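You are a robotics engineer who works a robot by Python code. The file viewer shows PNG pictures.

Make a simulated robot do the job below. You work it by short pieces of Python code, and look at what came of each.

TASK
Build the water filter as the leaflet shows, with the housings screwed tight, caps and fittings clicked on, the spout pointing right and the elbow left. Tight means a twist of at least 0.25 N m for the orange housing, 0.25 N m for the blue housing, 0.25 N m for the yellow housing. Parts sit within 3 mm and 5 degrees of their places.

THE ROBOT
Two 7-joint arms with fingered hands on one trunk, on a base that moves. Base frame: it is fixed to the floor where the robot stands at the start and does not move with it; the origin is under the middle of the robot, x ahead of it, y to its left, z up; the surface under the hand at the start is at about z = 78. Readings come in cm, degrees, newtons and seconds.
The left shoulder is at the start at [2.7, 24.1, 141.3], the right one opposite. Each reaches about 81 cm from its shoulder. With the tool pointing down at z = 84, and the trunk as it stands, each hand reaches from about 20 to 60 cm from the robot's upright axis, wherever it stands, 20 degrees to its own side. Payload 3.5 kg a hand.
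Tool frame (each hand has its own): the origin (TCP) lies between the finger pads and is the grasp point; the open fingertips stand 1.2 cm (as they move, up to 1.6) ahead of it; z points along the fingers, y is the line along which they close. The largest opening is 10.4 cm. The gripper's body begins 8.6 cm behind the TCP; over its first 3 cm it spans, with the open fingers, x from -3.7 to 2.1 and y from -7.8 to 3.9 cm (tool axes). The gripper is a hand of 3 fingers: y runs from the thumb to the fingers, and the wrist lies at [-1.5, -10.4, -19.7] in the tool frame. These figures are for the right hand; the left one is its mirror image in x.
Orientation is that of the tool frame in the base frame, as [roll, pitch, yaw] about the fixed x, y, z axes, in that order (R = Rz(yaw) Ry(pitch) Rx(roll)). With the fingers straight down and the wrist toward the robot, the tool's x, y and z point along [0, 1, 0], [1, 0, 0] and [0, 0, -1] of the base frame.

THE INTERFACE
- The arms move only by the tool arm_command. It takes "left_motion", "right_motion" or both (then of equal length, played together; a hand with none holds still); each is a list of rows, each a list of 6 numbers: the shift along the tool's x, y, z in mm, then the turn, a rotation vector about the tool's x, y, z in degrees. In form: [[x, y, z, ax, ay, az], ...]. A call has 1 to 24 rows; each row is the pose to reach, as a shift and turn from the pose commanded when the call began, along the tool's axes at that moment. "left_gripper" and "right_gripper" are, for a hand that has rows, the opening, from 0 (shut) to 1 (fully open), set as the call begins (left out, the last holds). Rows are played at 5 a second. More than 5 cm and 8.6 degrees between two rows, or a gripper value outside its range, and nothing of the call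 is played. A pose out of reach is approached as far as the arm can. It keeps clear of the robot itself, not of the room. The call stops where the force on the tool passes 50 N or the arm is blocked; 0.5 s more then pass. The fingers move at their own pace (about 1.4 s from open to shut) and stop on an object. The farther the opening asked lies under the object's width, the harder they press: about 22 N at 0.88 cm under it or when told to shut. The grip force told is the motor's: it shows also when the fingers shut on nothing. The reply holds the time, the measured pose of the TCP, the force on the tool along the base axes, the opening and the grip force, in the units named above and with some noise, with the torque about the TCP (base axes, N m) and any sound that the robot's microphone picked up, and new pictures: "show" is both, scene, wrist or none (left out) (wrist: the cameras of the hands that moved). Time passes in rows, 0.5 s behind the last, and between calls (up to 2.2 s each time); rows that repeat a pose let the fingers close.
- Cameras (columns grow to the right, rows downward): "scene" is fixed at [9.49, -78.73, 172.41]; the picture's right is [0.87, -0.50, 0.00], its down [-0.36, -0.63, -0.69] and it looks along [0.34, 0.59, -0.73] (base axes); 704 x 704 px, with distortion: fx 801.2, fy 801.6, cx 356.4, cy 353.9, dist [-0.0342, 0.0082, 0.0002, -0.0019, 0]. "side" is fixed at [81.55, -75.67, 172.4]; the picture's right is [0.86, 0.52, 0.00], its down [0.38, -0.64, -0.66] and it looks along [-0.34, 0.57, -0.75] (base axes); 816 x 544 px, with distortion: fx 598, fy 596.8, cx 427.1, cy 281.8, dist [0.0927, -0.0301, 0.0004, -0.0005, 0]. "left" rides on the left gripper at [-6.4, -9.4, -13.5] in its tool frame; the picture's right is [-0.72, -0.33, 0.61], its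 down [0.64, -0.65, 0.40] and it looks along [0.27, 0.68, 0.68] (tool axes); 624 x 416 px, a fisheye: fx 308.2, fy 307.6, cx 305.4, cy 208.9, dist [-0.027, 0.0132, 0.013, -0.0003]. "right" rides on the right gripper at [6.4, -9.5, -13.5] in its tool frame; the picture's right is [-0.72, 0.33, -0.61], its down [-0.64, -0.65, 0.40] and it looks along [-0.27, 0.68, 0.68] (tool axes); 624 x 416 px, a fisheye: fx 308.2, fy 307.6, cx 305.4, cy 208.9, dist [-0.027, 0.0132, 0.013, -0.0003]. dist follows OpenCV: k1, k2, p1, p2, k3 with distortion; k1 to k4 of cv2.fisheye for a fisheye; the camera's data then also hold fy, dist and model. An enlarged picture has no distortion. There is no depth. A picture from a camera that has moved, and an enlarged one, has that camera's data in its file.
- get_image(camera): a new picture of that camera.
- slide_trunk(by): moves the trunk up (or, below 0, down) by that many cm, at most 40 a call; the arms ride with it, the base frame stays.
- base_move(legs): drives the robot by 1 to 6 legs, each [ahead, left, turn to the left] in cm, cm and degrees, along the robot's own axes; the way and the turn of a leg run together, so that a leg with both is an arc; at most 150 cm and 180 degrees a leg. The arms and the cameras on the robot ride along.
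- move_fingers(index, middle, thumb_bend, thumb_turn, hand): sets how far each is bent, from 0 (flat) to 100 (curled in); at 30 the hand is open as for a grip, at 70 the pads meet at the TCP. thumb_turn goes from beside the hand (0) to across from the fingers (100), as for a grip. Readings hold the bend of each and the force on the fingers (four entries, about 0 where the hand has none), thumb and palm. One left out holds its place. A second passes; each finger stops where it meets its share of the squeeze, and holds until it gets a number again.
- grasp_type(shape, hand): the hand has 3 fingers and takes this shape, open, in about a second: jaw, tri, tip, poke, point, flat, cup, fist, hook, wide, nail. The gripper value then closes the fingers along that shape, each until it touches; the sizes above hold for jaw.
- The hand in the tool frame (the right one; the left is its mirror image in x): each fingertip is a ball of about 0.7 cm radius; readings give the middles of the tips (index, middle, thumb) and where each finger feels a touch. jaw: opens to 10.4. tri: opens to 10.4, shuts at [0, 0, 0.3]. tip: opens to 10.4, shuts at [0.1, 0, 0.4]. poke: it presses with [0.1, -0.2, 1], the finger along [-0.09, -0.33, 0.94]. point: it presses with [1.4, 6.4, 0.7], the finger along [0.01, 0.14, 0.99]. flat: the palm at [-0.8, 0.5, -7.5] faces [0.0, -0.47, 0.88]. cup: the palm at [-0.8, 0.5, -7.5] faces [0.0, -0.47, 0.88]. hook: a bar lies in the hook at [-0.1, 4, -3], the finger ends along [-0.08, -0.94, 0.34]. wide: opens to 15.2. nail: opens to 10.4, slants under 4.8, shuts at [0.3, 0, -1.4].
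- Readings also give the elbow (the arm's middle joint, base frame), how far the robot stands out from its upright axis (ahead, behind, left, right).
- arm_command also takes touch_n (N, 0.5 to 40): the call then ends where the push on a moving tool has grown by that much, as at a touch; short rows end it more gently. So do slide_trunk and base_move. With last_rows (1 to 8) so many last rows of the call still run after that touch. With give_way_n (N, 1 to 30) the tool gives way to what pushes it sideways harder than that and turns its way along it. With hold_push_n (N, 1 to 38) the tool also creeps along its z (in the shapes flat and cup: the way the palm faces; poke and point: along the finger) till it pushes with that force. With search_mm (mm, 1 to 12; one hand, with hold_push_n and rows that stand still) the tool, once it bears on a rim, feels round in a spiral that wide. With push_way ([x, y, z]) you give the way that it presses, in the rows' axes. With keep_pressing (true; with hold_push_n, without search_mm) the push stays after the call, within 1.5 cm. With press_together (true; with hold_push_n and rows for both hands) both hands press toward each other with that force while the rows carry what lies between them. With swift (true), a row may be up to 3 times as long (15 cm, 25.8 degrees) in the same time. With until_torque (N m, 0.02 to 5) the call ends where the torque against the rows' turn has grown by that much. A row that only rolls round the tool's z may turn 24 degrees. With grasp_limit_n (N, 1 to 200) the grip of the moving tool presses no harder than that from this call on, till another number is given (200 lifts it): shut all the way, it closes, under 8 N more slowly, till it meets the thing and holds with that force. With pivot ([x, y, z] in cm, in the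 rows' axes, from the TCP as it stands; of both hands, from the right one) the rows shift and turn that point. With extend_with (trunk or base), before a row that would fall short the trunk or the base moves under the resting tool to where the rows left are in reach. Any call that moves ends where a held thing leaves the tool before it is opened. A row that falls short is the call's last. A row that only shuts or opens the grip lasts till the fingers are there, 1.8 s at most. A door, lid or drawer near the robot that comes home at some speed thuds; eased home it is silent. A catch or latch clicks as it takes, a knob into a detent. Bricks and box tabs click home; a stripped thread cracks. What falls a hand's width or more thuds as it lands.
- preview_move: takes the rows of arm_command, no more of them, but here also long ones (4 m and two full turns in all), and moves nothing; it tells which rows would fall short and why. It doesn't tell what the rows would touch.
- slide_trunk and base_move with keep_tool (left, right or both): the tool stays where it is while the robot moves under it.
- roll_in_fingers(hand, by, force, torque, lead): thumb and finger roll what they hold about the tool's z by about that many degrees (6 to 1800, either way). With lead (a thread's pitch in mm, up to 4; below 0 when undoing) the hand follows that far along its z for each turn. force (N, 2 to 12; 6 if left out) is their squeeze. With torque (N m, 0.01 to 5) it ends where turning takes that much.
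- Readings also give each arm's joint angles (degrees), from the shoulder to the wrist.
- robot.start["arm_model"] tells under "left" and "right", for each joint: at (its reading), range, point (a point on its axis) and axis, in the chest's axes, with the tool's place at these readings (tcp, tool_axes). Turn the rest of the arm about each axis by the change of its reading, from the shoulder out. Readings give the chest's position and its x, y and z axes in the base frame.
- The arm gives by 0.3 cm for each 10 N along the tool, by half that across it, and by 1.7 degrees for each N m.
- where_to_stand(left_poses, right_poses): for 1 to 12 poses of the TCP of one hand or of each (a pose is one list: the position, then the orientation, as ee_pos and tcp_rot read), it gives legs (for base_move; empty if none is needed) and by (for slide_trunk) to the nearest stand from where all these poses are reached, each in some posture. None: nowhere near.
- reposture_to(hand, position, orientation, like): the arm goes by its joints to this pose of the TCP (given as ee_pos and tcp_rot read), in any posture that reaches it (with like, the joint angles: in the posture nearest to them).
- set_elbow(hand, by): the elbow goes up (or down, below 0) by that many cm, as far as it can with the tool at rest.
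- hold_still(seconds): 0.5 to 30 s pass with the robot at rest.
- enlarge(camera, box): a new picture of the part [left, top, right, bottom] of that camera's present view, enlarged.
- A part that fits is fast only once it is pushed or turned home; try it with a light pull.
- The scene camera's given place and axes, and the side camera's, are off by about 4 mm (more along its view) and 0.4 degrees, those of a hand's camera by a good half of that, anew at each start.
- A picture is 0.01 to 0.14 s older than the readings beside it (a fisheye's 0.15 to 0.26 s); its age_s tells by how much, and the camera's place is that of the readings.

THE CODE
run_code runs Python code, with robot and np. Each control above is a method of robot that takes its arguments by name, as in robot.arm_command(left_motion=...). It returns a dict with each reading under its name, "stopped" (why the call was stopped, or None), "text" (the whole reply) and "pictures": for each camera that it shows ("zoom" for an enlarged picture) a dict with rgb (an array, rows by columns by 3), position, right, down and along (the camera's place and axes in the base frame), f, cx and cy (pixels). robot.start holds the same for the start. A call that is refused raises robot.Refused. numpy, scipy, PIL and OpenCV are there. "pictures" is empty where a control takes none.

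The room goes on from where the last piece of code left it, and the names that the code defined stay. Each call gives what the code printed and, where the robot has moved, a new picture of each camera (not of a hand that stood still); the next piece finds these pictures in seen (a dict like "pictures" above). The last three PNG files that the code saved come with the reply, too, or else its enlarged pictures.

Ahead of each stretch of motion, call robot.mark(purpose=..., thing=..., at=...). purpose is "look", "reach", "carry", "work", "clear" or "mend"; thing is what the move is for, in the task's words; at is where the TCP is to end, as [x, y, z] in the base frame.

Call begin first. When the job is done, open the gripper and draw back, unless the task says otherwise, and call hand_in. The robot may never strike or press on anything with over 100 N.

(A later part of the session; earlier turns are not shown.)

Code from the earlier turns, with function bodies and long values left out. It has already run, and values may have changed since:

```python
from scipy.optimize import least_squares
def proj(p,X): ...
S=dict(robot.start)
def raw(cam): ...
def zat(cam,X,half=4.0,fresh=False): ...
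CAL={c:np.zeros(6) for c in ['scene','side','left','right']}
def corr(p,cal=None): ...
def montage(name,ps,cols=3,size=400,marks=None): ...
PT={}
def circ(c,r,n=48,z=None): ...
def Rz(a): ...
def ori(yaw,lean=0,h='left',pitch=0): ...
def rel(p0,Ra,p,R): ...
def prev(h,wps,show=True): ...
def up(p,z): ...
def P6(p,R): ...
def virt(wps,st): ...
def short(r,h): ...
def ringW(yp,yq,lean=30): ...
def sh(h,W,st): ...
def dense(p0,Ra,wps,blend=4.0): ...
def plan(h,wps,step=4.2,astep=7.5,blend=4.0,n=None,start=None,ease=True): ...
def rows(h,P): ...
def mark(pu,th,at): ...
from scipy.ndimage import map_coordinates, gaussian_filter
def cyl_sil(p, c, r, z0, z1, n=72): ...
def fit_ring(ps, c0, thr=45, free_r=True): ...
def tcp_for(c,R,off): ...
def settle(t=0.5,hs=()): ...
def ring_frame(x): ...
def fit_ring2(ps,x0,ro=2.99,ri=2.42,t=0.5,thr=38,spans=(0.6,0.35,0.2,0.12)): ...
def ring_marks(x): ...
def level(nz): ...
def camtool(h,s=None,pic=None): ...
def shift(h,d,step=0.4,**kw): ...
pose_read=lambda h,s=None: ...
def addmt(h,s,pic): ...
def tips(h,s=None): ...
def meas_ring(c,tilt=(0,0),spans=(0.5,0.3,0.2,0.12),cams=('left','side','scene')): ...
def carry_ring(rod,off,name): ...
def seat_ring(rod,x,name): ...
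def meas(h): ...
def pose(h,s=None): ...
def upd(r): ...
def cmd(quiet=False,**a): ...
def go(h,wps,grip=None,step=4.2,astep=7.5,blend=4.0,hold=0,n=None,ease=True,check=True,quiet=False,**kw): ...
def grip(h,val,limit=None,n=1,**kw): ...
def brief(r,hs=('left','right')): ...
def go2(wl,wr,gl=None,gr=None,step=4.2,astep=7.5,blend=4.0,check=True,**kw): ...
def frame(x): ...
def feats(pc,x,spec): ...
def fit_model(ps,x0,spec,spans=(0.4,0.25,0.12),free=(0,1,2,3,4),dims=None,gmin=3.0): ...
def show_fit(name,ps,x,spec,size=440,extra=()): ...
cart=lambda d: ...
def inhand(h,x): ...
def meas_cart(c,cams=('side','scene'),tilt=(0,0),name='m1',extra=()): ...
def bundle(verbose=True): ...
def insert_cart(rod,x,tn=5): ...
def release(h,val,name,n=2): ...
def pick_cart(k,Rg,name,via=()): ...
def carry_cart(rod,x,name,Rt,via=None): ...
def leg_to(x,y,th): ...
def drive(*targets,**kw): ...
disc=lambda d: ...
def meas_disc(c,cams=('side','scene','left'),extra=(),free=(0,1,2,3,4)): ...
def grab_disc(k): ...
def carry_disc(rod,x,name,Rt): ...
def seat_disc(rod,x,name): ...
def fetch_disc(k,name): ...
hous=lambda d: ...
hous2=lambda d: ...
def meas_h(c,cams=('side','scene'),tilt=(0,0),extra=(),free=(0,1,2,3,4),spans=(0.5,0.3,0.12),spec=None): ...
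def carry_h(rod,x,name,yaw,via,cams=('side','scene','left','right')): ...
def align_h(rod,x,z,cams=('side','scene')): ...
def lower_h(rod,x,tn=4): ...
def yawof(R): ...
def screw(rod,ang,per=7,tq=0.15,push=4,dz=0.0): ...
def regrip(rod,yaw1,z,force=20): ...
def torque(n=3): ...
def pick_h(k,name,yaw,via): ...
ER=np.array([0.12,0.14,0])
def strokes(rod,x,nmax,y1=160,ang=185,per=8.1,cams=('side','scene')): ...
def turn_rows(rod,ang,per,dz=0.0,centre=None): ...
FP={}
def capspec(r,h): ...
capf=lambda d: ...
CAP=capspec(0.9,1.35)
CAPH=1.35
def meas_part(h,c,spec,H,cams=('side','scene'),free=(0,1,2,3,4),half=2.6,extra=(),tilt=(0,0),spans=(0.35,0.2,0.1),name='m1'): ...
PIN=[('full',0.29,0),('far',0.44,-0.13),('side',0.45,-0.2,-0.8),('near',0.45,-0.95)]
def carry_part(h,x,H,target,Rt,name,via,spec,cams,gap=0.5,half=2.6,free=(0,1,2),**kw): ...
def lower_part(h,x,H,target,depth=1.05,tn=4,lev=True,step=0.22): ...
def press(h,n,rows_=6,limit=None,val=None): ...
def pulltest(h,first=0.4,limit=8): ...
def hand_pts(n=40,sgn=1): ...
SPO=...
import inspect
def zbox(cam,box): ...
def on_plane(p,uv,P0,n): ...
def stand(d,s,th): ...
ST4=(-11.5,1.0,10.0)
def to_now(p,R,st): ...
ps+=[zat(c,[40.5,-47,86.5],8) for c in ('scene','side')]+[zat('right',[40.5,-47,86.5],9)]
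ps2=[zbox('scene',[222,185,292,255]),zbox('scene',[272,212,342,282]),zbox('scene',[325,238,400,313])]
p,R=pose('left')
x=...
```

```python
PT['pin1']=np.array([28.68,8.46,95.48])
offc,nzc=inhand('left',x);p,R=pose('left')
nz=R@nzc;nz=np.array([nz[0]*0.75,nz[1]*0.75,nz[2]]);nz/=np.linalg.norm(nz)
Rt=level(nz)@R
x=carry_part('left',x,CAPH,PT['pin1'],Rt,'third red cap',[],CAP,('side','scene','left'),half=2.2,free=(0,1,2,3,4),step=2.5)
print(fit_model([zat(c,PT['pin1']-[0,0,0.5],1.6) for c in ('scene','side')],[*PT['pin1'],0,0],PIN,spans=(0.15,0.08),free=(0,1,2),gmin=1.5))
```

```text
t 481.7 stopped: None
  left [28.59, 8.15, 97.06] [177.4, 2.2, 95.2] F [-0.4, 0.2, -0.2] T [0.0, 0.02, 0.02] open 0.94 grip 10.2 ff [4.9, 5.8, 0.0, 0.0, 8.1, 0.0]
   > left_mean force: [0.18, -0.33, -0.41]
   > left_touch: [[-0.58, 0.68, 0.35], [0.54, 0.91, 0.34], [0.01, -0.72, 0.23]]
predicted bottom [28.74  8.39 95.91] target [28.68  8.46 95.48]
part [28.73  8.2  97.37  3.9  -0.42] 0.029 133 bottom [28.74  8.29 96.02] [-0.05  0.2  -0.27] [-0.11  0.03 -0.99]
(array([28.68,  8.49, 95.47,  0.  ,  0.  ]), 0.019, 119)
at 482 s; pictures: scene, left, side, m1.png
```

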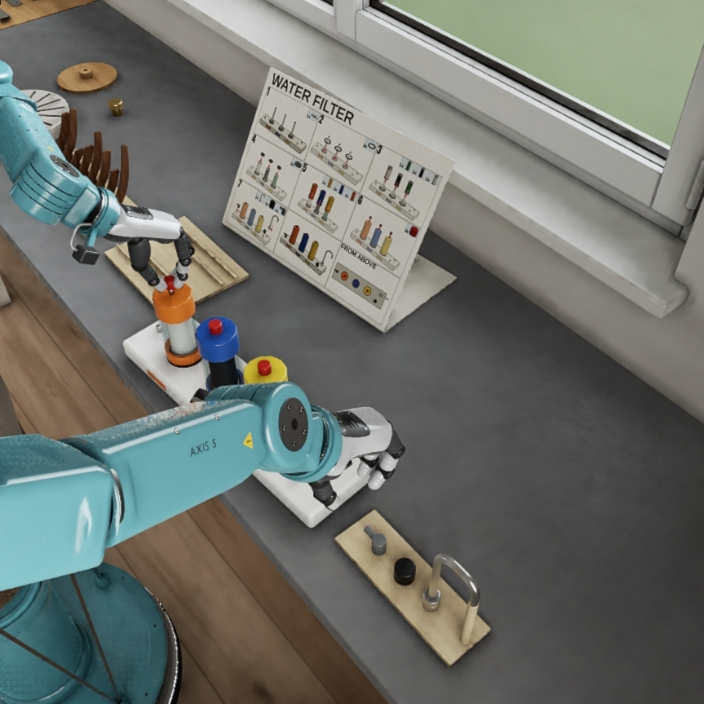

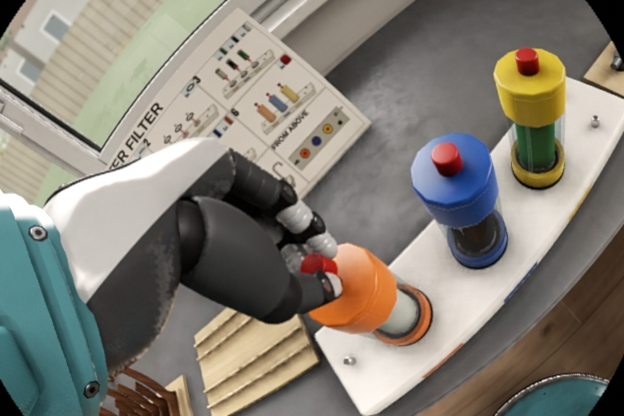

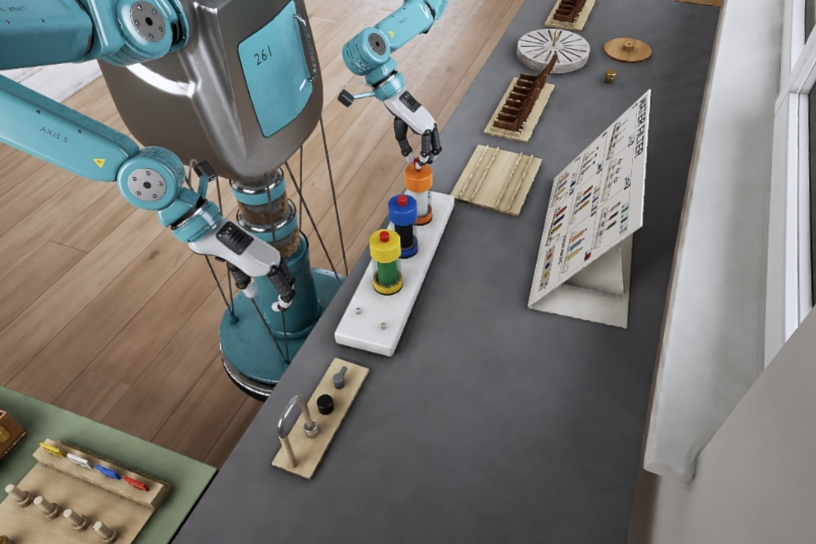

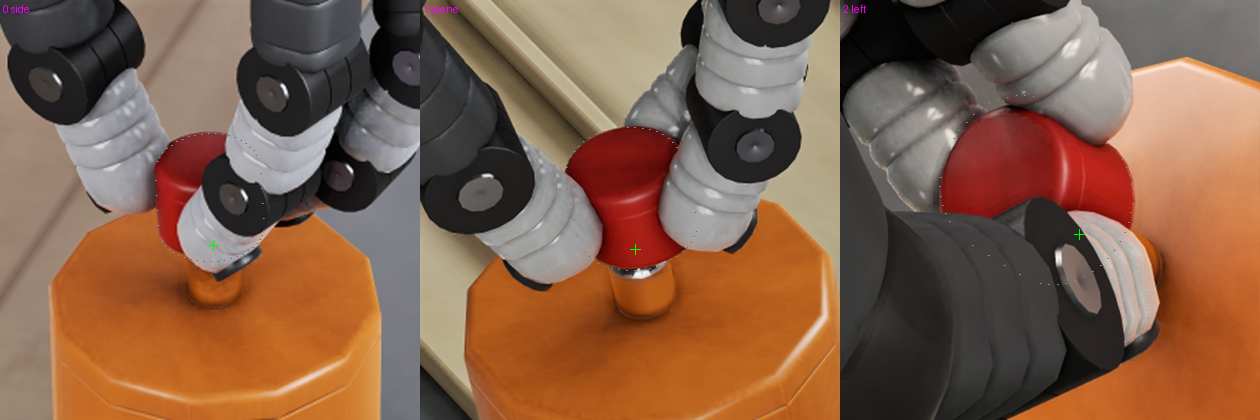

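```python
x=np.array([28.75,8.29,97.31,2.0,0.3])
b,top=lower_part('left',x,CAPH,np.array([28.68,8.47,95.48]),depth=1.0,tn=4,lev=False)
xx=meas_part('left',top,CAP,CAPH,cams=('side','scene','left'),free=(0,1,2),half=2.2,spans=(0.25,0.15,0.08))
```

```text
t 483.5 stopped: None
  left [28.62, 8.53, 95.66] [177.4, 2.2, 95.2] F [0.6, 0.0, 1.1] T [0.0, 0.0, -0.03] open 0.92 grip 6.7 ff [3.0, 5.1, 0.0, 0.1, 5.7, 0.0]
   > left_touch: [[-0.59, 0.73, 0.34], [0.56, 0.86, 0.32], [0.04, -0.68, 0.21]]
bottom [28.72  8.54 94.54] depth on pin 0.94
part [28.72  8.63 95.87  0.    0.  ] 0.026 120 bottom [28.72  8.63 94.52] [ 0.17  0.22 -0.2 ] [-0.04  0.05 -1.  ]
at 484 s; pictures: scene, left, side, m1.png
```

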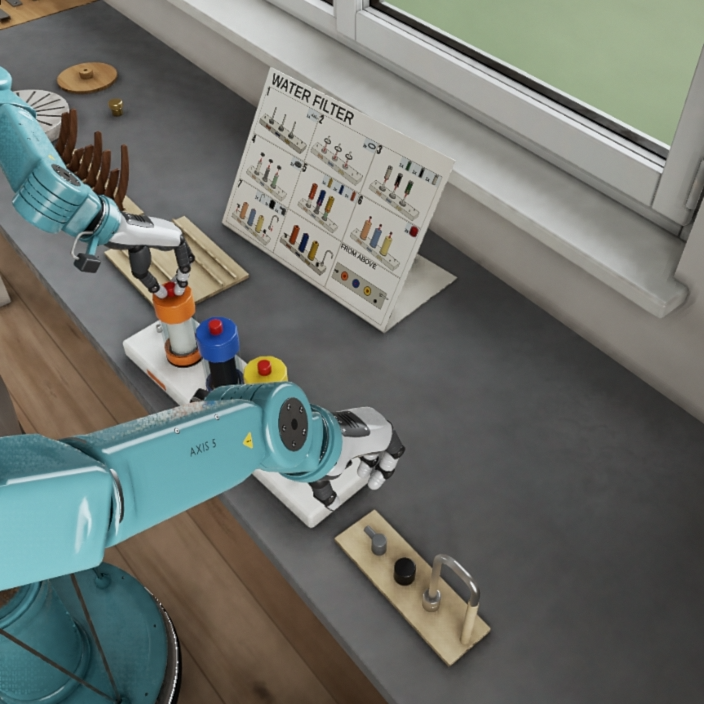

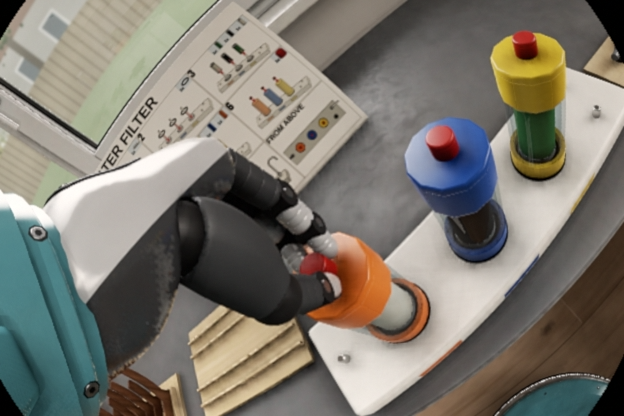

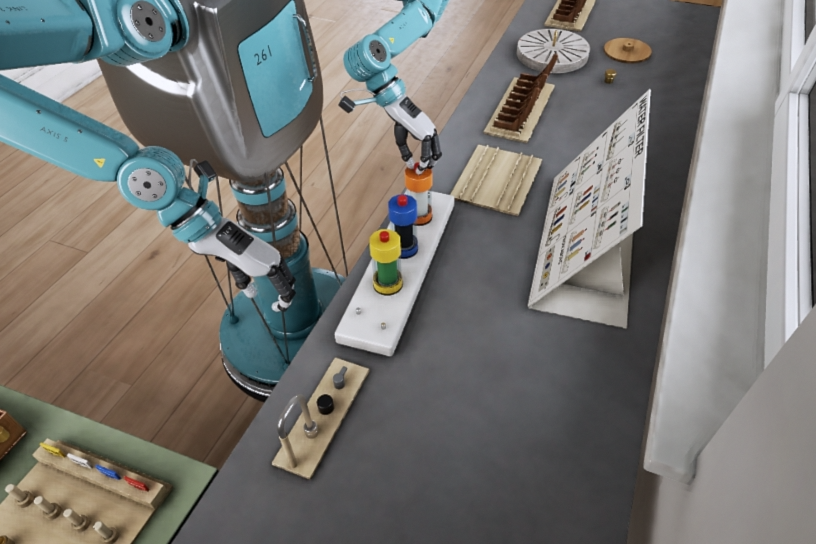

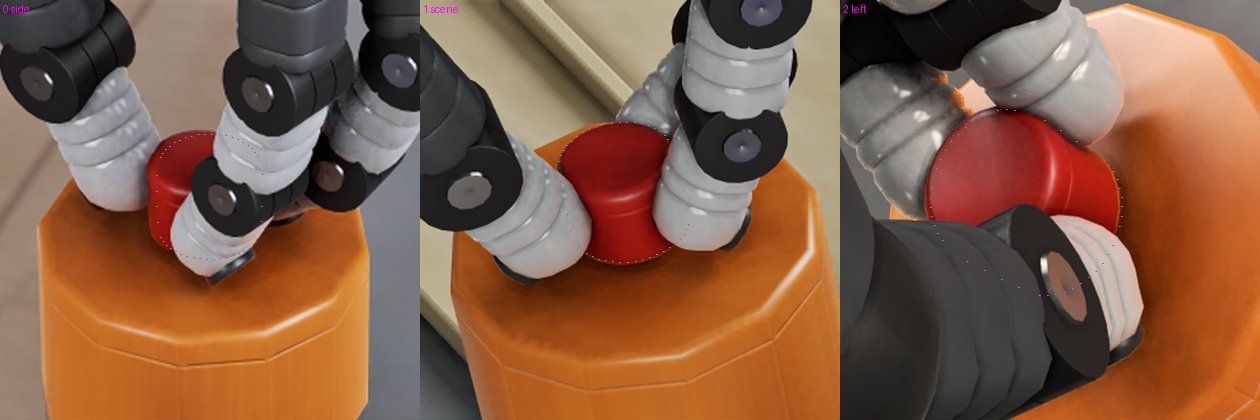

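```python
mark('work','red cap on the orange housing',pose('left')[0]-[0,0,0.2])
r=press('left',12,rows_=7,limit=20,val=0.0)
```

```text
t 485.2 stopped: None
  left [28.59, 8.35, 95.57] [177.3, 2.4, 95.1] F [-2.6, 2.0, 14.0] T [0.04, 0.13, -0.03] open 0.9 grip 20.3 ff [7.7, 11.7, 0.1, 0.1, 24.3, 0.0]
   > left_mean force: [-1.66, 2.03, 10.41]
   > left_touch: [[-0.48, 0.61, 0.17], [0.73, 0.84, 0.51], [-0.01, -0.99, 0.67]]
sank 0.14
at 485 s; pictures: scene, side
```

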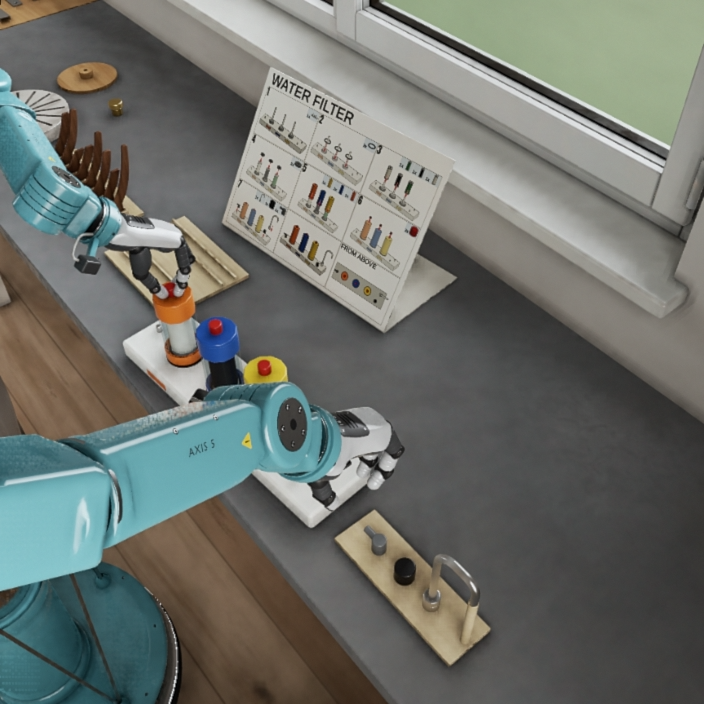

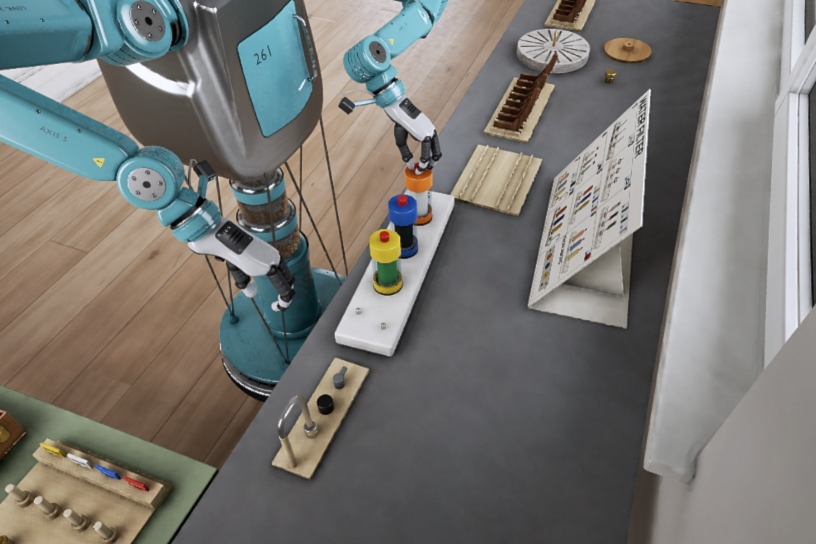

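```python
print(r['text'])
xx=meas_part('left',up(PT['pin1'],95.87),CAP,CAPH,cams=('side','scene','left'),free=(0,1,2),half=2.0,spans=(0.2,0.12,0.08))
ps=[zat(c,up(PT['pin1'],95.0),2.0) for c in ('side','scene','right')]
montage('m2',ps,3,520,[circ(PT['pin1'],0.9,z=94.52),circ(PT['pin1'],0.86,z=95.83)])
```

```text
t: 485.2
left_ee_pos: [28.59, 8.35, 95.57]
left_tcp_rot: [177.3, 2.4, 95.1]
left_contact_force: [-2.6, 2.0, 14.0]
left_mean force: [-1.66, 2.03, 10.41]
left_wrist_torque: [0.04, 0.13, -0.03]
left_opening: 0.9
left_grasp_force: 20.3
left_shape: tri
left_bend: [69.0, 67.0, 66.0, 100.0]
left_finger forces: [7.7, 11.7, 0.1, 0.1, 24.3, 0.0]
left_fingertips: [[-0.89, 0.75, 0.37], [1.03, 1.24, 0.33], [0.02, -1.14, 0.14]]
left_touch: [[-0.48, 0.61, 0.17], [0.73, 0.84, 0.51], [-0.01, -0.99, 0.67]]
left_joint angles: [69.4, 20.1, -93.4, 117.8, 24.1, -90.6, 93.7]
left_elbow: [13.78, 37.16, 115.62]
right_ee_pos: [31.77, -38.9, 104.27]
right_tcp_rot: [-179.9, 0.1, 99.3]
right_contact_force: [-0.2, -0.1, 0.0]
right_mean force: [-0.1, 0.17, 0.07]
right_wrist_torque: [0.02, -0.02, 0.01]
right_opening: 3.24
right_grasp_force: 0.1
right_shape: tri
right_bend: [57.0, 57.0, 57.0, 100.0]
right_finger forces: [0.1, 0.1, 0.0, 0.0, 0.0, 0.1]
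right_fingertips: [[0.89, 2.31, 0.35], [-0.91, 2.35, 0.42], [-0.08, -2.55, 0.29]]
right_joint angles: [26.6, 115.6, -49.7, 125.4, 68.6, -23.9, 41.0]
right_elbow: [-0.17, -50.03, 139.05]
left joints allow a turn about the tool's z of: [70.0, -90.0]
trunk travel left (down, up): [-37.7, 37.7]
robot x, y, heading: [-11.55, 0.49, 10.2]
stands out: [46.0, 24.0, 37.2, 58.8]
chest position: [-9.02, 1.14, 128.17]
chest axes: [[0.982, 0.1739, -0.0736], [-0.1744, 0.9847, -0.0002], [0.0724, 0.0131, 0.9973]]
part [28.68  8.42 95.93  0.    0.  ] 0.019 124 bottom [28.68  8.42 94.58] [ 0.08  0.11 -0.41] [-0.04  0.05 -1.  ]
at 485 s; pictures: m1.png, m2.png
```

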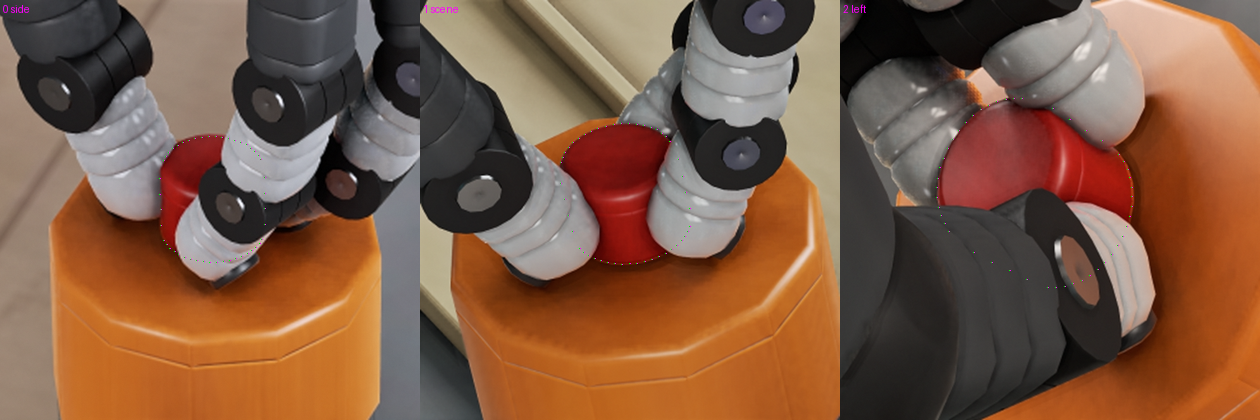

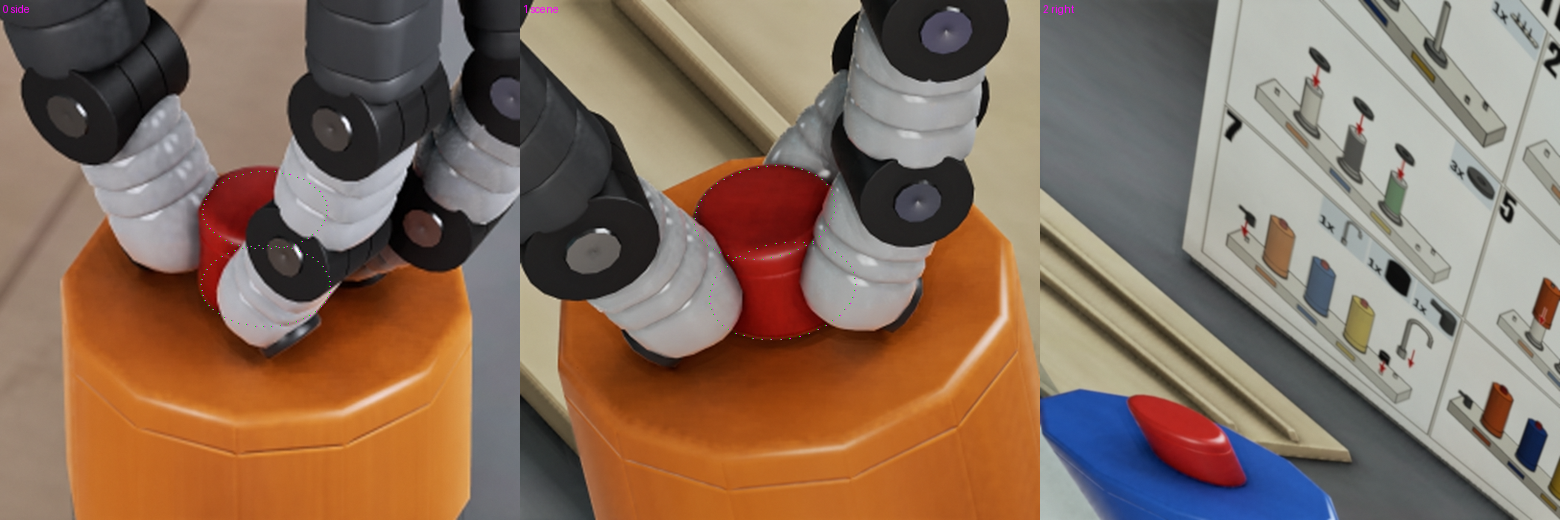

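```python
Rp=ori(5)
top=up(PT['pin1'],95.9)
mark('work','red cap on the orange housing',up(top,96.9))
p,R=pose('left')
t=up(top,97.6)-Rp[:,1]*0.1
P=[(p+[0,0,0.15],R),(p+[0,0,0.4],R)]+plan('left',[(t,Rp)],step=0.8,astep=2,start=(p+[0,0,0.4],R),ease=False)
cmd(left_motion=rows('left',P),left_gripper=0.22)
r=press('left',12,rows_=12,limit=8,val=0.0)
print(S['left_fingertips'])
```

```text
t 486.6 stopped: None
  left [28.42, 8.41, 97.04] [-179.9, -0.1, 94.6] F [0.0, 0.5, -0.4] T [0.03, 0.01, 0.01] open 2.26 grip 0.1 ff [0.0, 0.0, 0.1, 0.1, 0.1, 0.0]
t 489.8 stopped: None
  left [28.81, 8.48, 96.77] [179.5, -0.1, 94.8] F [2.9, 2.7, 11.5] T [0.02, -0.03, 0.01] open 0.0 grip 5.1 ff [2.6, 8.6, 0.1, 0.1, 7.3, 0.0]
   > left_mean force: [3.33, 2.6, 9.88]
   > left_touch: [[-0.5, 0.24, 0.81], [0.36, 0.64, 1.13], [0.06, -0.68, 0.94]]
   > heard: snap
sank 0.29
[[-0.79, 0.27, 0.35], [0.89, 0.91, 0.38], [0.01, -0.61, 0.18]]
at 490 s; pictures: scene, left, side
```

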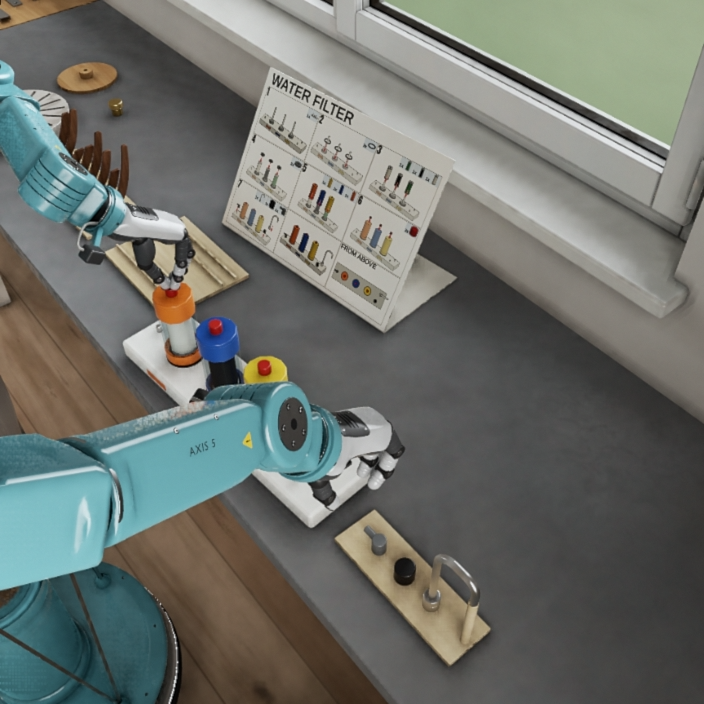

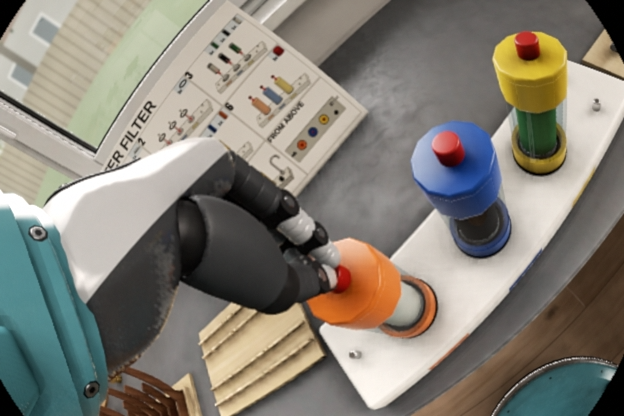

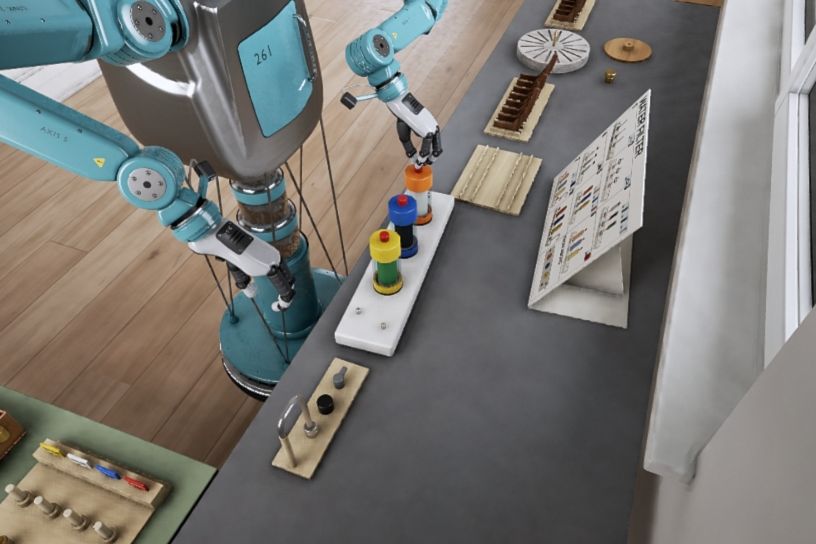

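```python
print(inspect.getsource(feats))
def fit_gen(ps,x0,gen,free,spans=(0.3,0.15,0.08),gmin=1.5,reg=0.003,mask=None):
    data=[(corr(p),[gaussian_filter(p['rgb'][...,k].astype(float),1.2) for k in range(3)]) for p in ps]
    x=np.array(x0,float);free=list(free)
    for sp in spans:
        tg=[]
        for i,(pc,g) in enumerate(data):
            X,T_=gen(pc,x);uv=proj(pc,X);t=proj(pc,X+0.01*T_)-uv;n=np.stack([t[:,1],-t[:,0]],1);n/=np.linalg.norm(n,axis=1)[:,None]
            sc_=pc['f']/((x[:3]-pc['position'])@pc['along']);s=np.linspace(-sp,sp,61)*sc_;P=uv[:,None]+n[:,None]*s[None,:,None]
            v=np.stack([map_coordinates(np.sqrt(gk+5)*16,[P[...,1],P[...,0]],order=1,mode='nearest') for gk in g],-1)
            gr=np.linalg.norm(np.gradient(v,axis=1),axis=-1)/(s[1]-s[0]);k=(np.minimum(gr,0.7*gr+4)*np.exp(-0.5*(s/sc_/sp)**2)).argmax(1)
            H,W=g[0].shape;good=(gr[np.arange(len(k)),k]>gmin)&(k>0)&(k<60)&(uv[:,0]>3)&(uv[:,0]<W-3)&(uv[:,1]>3)&(uv[:,1]<H-3)
            if mask is not None: good&=mask(i,pc,X,uv)
            tg.append((P[np.arange(len(k)),k],n,good,sc_))
        def res(z):
            y=x.copy();y[free]=z
            return np.concatenate([((proj(pc,gen(pc,y)[0])-t_[0])*t_[1]).sum(1)[t_[2]]/t_[3] for (pc,g),t_ in zip(data,tg)]+[(z-x[free])*reg])
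        s=least_squares(res,x[free],loss='cauchy',f_scale=sp/6);x[free]=s.x
    return x,round(float(np.median(np.abs(s.fun))),3),len(s.fun)
def tube(pc,C,T,r):
    n=np.cross(T,C-pc['position']);n/=np.linalg.norm(n,axis=1)[:,None]
    return np.concatenate([C+r*n,C-r*n]),np.concatenate([T,T])
def Rfull(x): return frame(x)@Rz(x[5])   # columns: pointing direction, sideways, up
def arc(pc,c,axis,r,toward,half=75,n=13):
    v=pc['position']-c;v=v-axis*(v@axis);v=v/np.linalg.norm(v)*toward;w=np.cross(axis,v);a=np.radians(np.linspace(-half,half,n))
    return c+r*(np.outer(np.cos(a),v)+np.outer(np.sin(a),w)),-np.outer(np.sin(a),v)+np.outer(np.cos(a),w)
def elbow_gen(pc,x):
    R=Rfull(x);d=R[:,0];u=R[:,2];r,H,ra,za,L=x[6:11]
    X1,T1=feats(pc,x,capspec(r,H));c=x[:3]-u*za
    X2,T2=tube(pc,c+np.outer(np.linspace(1.45,L-0.15,12),d),np.tile(d,(12,1)),ra)
    X3,T3=arc(pc,c+d*(L-0.02),d,ra-0.02,1 if (pc['position']-c)@d<0 else -1,half=60,n=9)
    return np.concatenate([X1,X2,X3]),np.concatenate([T1,T2,T3])
def spout_gen(pc,x):
    R=Rfull(x);d=R[:,0];u=R[:,2];r,H,rt,hz,ra=x[6:11]
    X1,T1=feats(pc,x,[('side',r,-0.25,-H+0.1),('near',r,-H)])
    s=np.linspace(1.2,hz,16);a=np.radians(np.linspace(8,180,18));s2=np.linspace(0.2,1.0,3)
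    C=np.concatenate([x[:3]+np.outer(s,u),x[:3]+u*hz+np.outer(ra*(1-np.cos(a)),d)+np.outer(ra*np.sin(a),u),x[:3]+u*hz+2*ra*d-np.outer(s2,u)])
    T=np.concatenate([np.tile(u,(16,1)),np.outer(np.sin(a),d)+np.outer(np.cos(a),u),np.tile(-u,(3,1))])
    X2,T2=tube(pc,C,T,rt);return np.concatenate([X1,X2]),np.concatenate([T1,T2])
def show_gen(name,ps,x,gen,size=500,extra=()):
    montage(name,ps,len(ps),size,{i:[gen(corr(p),x)[0],*extra] for i,p in enumerate(ps)})
for c in CAL: raw(c)
ps=[zat(c,FP['elbow'][:3]+[-0.1,0.7,-1],2.6) for c in ('scene','side')]
xe,e,n=fit_gen(ps,[*FP['elbow'][:3],0,0,99.8,0.99,2.36,0.5,0.65,2.9],elbow_gen,[0,1,2,5,6,7,8,9,10]);print(xe,e,n);show_gen('m1',ps,xe,elbow_gen)
ps=[zat(c,[40.5,-47,86.5],7) for c in ('scene','side')]
xs,e,n=fit_gen(ps,[40.01,-44.27,81.24,0,0,-80.2,1.05,2.3,0.5,9.06,3.0],spout_gen,[0,1,2,3,4,5,6,7,8,9,10]);print(xs,e,n);show_gen('m2',ps,xs,spout_gen,size=700)
print('axis from rods',np.degrees(np.arctan2(*(PT['rod1']-PT['rod3'])[[1,0]])),np.degrees(np.arctan2(*(PT['pin1']-PT['pin3'])[[1,0]])),'stubL-rod3',np.degrees(np.arctan2(*(FP['stubL'][:3]-PT['pin3'])[[1,0]])))
```

```text
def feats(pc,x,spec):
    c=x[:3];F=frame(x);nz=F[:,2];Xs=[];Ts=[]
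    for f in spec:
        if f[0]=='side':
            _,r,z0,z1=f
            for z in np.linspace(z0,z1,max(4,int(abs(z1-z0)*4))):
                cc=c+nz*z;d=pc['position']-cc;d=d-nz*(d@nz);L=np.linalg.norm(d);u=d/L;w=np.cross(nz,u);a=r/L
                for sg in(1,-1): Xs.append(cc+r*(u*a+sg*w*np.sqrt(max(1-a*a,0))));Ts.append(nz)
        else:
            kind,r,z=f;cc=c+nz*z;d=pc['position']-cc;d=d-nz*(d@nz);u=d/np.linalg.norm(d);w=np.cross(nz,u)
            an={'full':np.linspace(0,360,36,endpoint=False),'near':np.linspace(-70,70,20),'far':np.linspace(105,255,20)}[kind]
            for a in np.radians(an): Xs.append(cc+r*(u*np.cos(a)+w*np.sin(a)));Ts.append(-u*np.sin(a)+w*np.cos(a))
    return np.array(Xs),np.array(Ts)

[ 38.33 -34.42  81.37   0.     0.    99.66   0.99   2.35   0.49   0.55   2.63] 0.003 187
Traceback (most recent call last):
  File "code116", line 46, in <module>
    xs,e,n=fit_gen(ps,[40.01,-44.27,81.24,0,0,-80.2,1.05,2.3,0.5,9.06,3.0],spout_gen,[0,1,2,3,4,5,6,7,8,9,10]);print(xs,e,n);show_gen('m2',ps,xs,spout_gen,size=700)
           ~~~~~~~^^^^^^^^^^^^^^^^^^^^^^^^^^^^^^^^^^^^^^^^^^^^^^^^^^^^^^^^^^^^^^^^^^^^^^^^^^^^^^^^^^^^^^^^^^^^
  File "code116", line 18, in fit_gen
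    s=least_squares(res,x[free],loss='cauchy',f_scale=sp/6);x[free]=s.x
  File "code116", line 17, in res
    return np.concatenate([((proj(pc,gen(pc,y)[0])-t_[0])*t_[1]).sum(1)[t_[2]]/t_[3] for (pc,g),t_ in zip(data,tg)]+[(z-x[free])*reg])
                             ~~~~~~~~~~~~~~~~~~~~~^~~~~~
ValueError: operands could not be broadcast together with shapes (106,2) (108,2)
at 490 s; pictures: m1.png
```

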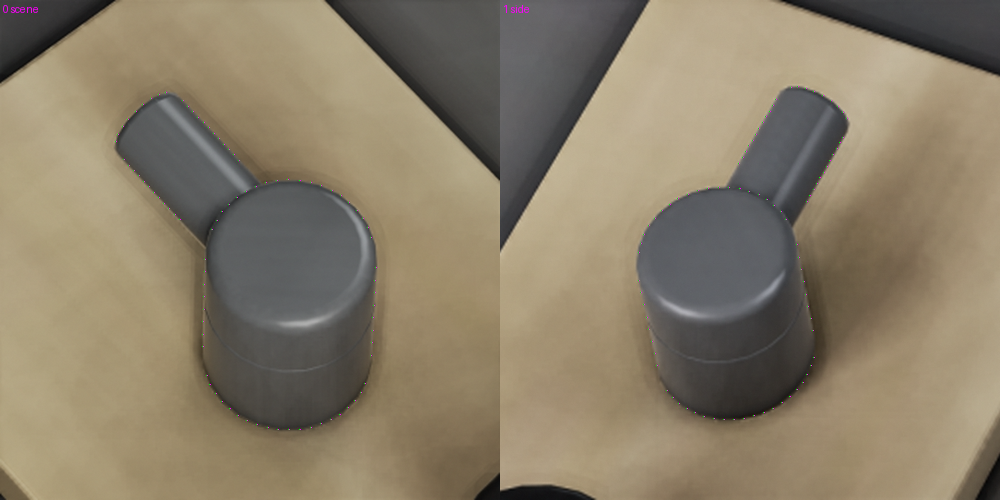

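```python
def spout_gen(pc,x):
    R=Rfull(x);d=R[:,0];u=R[:,2];r,H,rt,hz,ra=x[6:11]
    X1,T1=feats(pc,x,[('side',r,-0.25,-2.1),('near',r,-H)])
    s=np.linspace(1.2,hz,16);a=np.radians(np.linspace(8,180,18));s2=np.linspace(0.2,1.0,3)
    C=np.concatenate([x[:3]+np.outer(s,u),x[:3]+u*hz+np.outer(ra*(1-np.cos(a)),d)+np.outer(ra*np.sin(a),u),x[:3]+u*hz+2*ra*d-np.outer(s2,u)])
    T=np.concatenate([np.tile(u,(16,1)),np.outer(np.sin(a),d)+np.outer(np.cos(a),u),np.tile(-u,(3,1))])
    X2,T2=tube(pc,C,T,rt);return np.concatenate([X1,X2]),np.concatenate([T1,T2])
ps=[zat(c,[40.5,-47,86.5],7) for c in ('scene','side')]
xs,e,n=fit_gen(ps,[40.01,-44.27,81.24,0,0,-80.2,1.0,2.25,0.5,9.06,3.0],spout_gen,[0,1,3,4,5,6,7,8,9,10]);print(xs,e,n);show_gen('m2',ps,xs,spout_gen,size=700)
print('axis from rods',np.degrees(np.arctan2(*(PT['rod1']-PT['rod3'])[[1,0]])),np.degrees(np.arctan2(*(PT['pin1']-PT['pin3'])[[1,0]])),'stubL-rod3',np.degrees(np.arctan2(*(FP['stubL'][:3]-PT['pin3'])[[1,0]])))
for yaw,lean in [(9.7,0),(0,0),(0,-5),(-5,-6),(5,-5)]:
    Ra=ori(yaw,lean,'right');Rb=Rz(4.7)@Ra
    W=[(up(xe,88),Ra),(up(xe,80.7),Ra),(up(xe,92),Ra),(np.array([36,-22,101.]),Ra),(np.array([31,0,102.]),Rb),(up(PT['stubL'],101)+[0,3,0],Rb),(up(PT['stubL'],92)+[0,2,0],Rb),(up(PT['stubL'],83.4),Rb)]
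    print(yaw,lean,short(prev('right',W,False),'right'))
```

```text
[ 40.01 -44.28  81.24   0.25  -0.06 -80.22   1.09   2.22   0.49   8.82   3.  ] 0.007 201
axis from rods 104.38156487636397 104.39901777292448 stubL-rod3 104.32286539271553
9.7 0 row 6, 7, 8 (row 6: the arm would meet the other arm; short by 18.6 cm and 0.0 degrees; another posture of the arm reaches the last pose; with extend_with the robot looks for a place from which the rows are in reach)
0 0 row 5, 6, 7, 8 (row 5: the arm would meet the other arm; short by 1.7 cm and 0.0 degrees; another posture of the arm reaches the last pose; with extend_with the robot looks for a place from which the rows are in reach)
0 -5 row 5, 6, 7, 8 (row 5: the arm would meet the other arm; short by 3.2 cm and 1.0 degrees; another posture of the arm reaches the last pose; with extend_with the robot looks for a place from which the rows are in reach)
-5 -6 row 5, 6, 7, 8 (row 5: the arm would meet the other arm; short by 4.0 cm and 1.0 degrees; another posture of the arm reaches the last pose; with extend_with the robot looks for a place from which the rows are in reach)
5 -5 row 5, 6, 7, 8 (row 5: the arm would meet the other arm; short by 2.4 cm and 0.0 degrees; another posture of the arm reaches the last pose; with extend_with the robot looks for a place from which the rows are in reach)
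at 490 s; pictures: scene, side, m2.png
```

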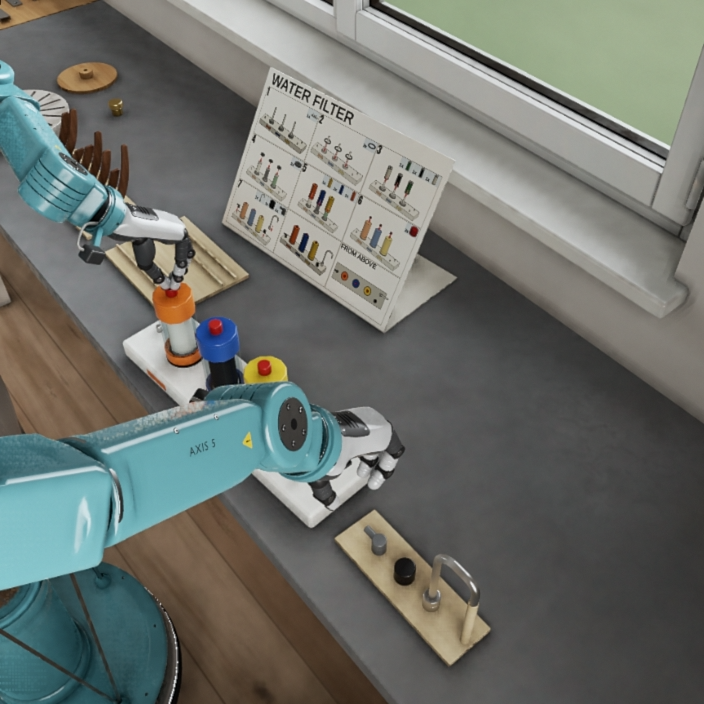

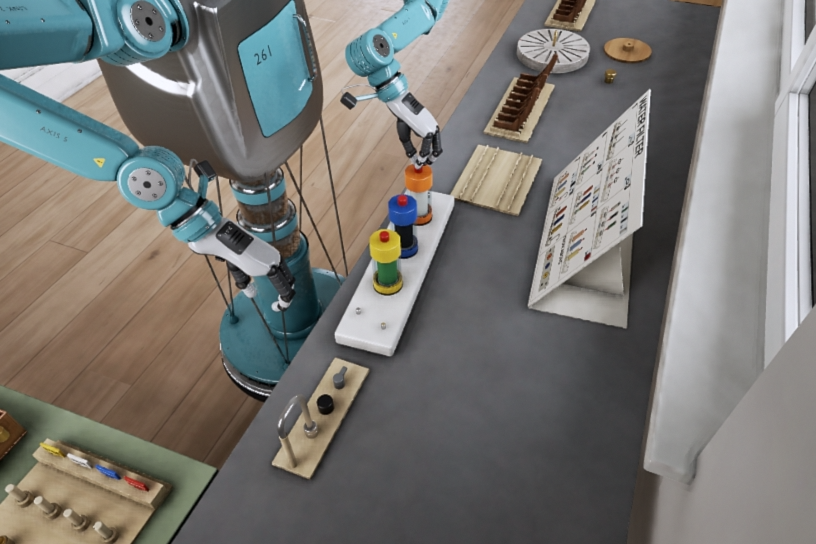

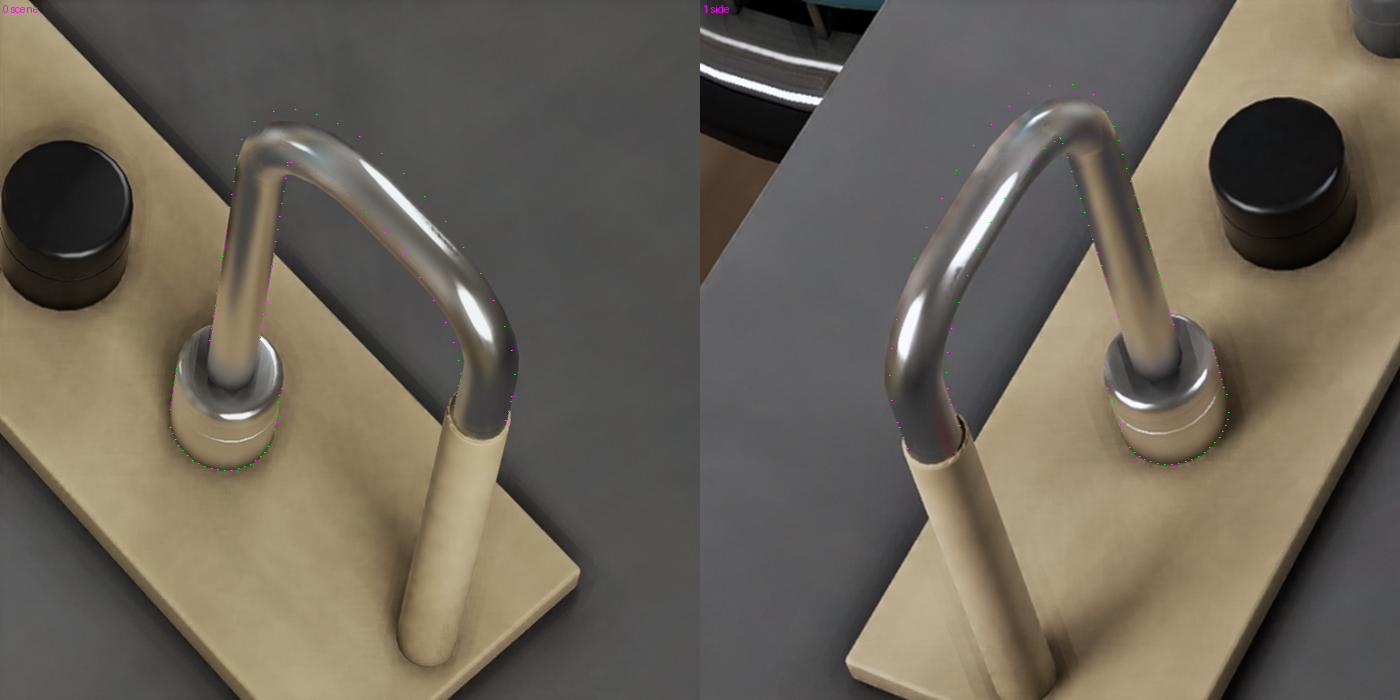

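```python
AX=14.4
LP=(np.array([23.,39,103]),ori(-45))
def prev2(WL,WR):
    a={}
    for h,W in (('left',WL),('right',WR)):
        p0,Ra=pose(h);a[h+'_motion']=[rel(p0,Ra,w[0],w[1]) for w in W]
    r=robot.preview_move(**a);return short(r,'left')[:150],short(r,'right')[:200]
for yaw,lean in [(9.7,0),(0,0),(0,-5),(-5,-6),(5,-5)]:
    Ra=ori(yaw,lean,'right');Rb=Rz(4.7)@Ra
    W=[(up(xe,88),Ra),(up(xe,80.7),Ra),(up(xe,92),Ra),(np.array([37,-22,100.]),Ra),(np.array([34,-10,101.]),Ra),(np.array([31,0,101.]),Rb),(np.array([29,10,101.]),Rb),(up(PT['stubL'],98)+[0,3,0],Rb),(up(PT['stubL'],92)+[0,2,0],Rb),(up(PT['stubL'],83.4),Rb)]
    print(yaw,lean,prev2([LP]*len(W),W))
```

```text
9.7 0 ('ok', 'ok')
0 0 ('ok', 'ok')
0 -5 ('ok', 'ok')
-5 -6 ('ok', 'ok')
5 -5 ('ok', 'ok')
at 490 s; pictures: scene, side
```

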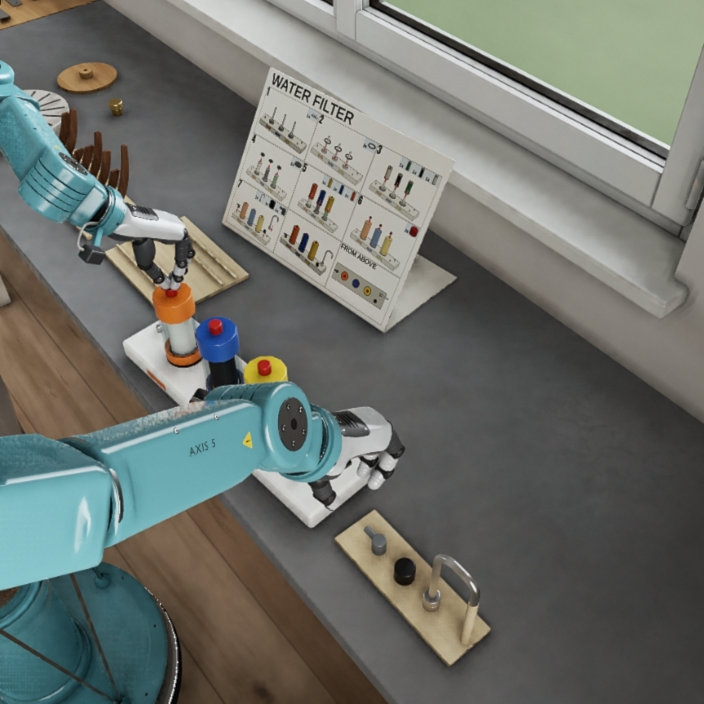

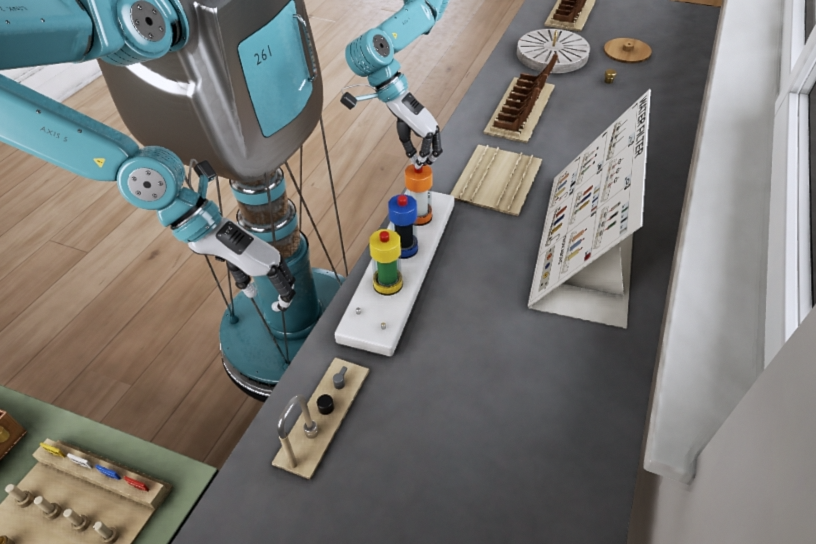

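```python
Ra=ori(1,-5,'right')
g=up(xe,80.72)+ER-Ra[:,1]*0.05
mark('reach','elbow',g)
pl,Rl_=pose('left')
r=go2([(pl+[0,1,6],Rl_,3),LP],[(up(g,90),Ra,6),(up(g,83.2),Ra)],step=3.8)
print(S['left_elbow'],S['right_elbow'])
go('right',[(g,Ra)],step=1.0,hold=2)
for c in CAL: raw(c)
ps=[zat(c,xe[:3]+[-0.1,0.7,-1],3.0) for c in ('scene','side','right')]
x1,e,n=fit_gen(ps[2:],xe,elbow_gen,[0,1]);print(x1,e,n,inhand('right',x1));show_gen('m1',ps,xe,elbow_gen)
xc=meas_part('left',up(PT['pin1'],95.87),CAP,CAPH,cams=('side','scene'),free=(0,1,2,3,4),half=2.2,name='m2')
```

```text
t 492.5 stopped: None
  left [22.83, 38.91, 102.55] [-179.6, 0.5, 45.2] F [0.0, -0.3, -0.6] T [0.02, 0.03, 0.0] open 0.0 grip 8.1 ff [0.0, 0.0, 0.0, 0.0, 0.0, 0.0]
  right [38.33, -34.34, 83.24] [-179.7, 5.1, 90.9] F [0.3, 0.3, -0.7] T [0.05, 0.03, 0.0] open 3.24 grip 0.1 ff [0.0, 0.0, 0.1, 0.0, 0.1, 0.0]
[-9.89, 55.51, 126.77] [7.65, -48.36, 116.59]
t 493.8 stopped: None
  right [38.48, -34.19, 80.78] [179.9, 5.0, 91.0] F [-0.4, -0.4, -0.9] T [-0.01, -0.03, -0.01] open 3.24 grip 0.1 ff [0.1, 0.0, 0.0, 0.1, 0.0, 0.1]
   > right_mean force: [0.11, -0.33, 0.18]
[ 38.28 -34.29  81.37   0.     0.    99.66   0.99   2.35   0.49   0.55   2.63] 0.012 86 (array([-0.12, -0.15, -0.63]), array([-0.09,  0.  , -1.  ]))
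part [28.69  8.39 95.84  4.31  1.97] 0.013 101 bottom [28.64  8.49 94.49] [-17.6   25.73   6.66] [-0.04  0.07 -1.  ]
at 494 s; pictures: scene, right, left, side, m1.png, m2.png
```

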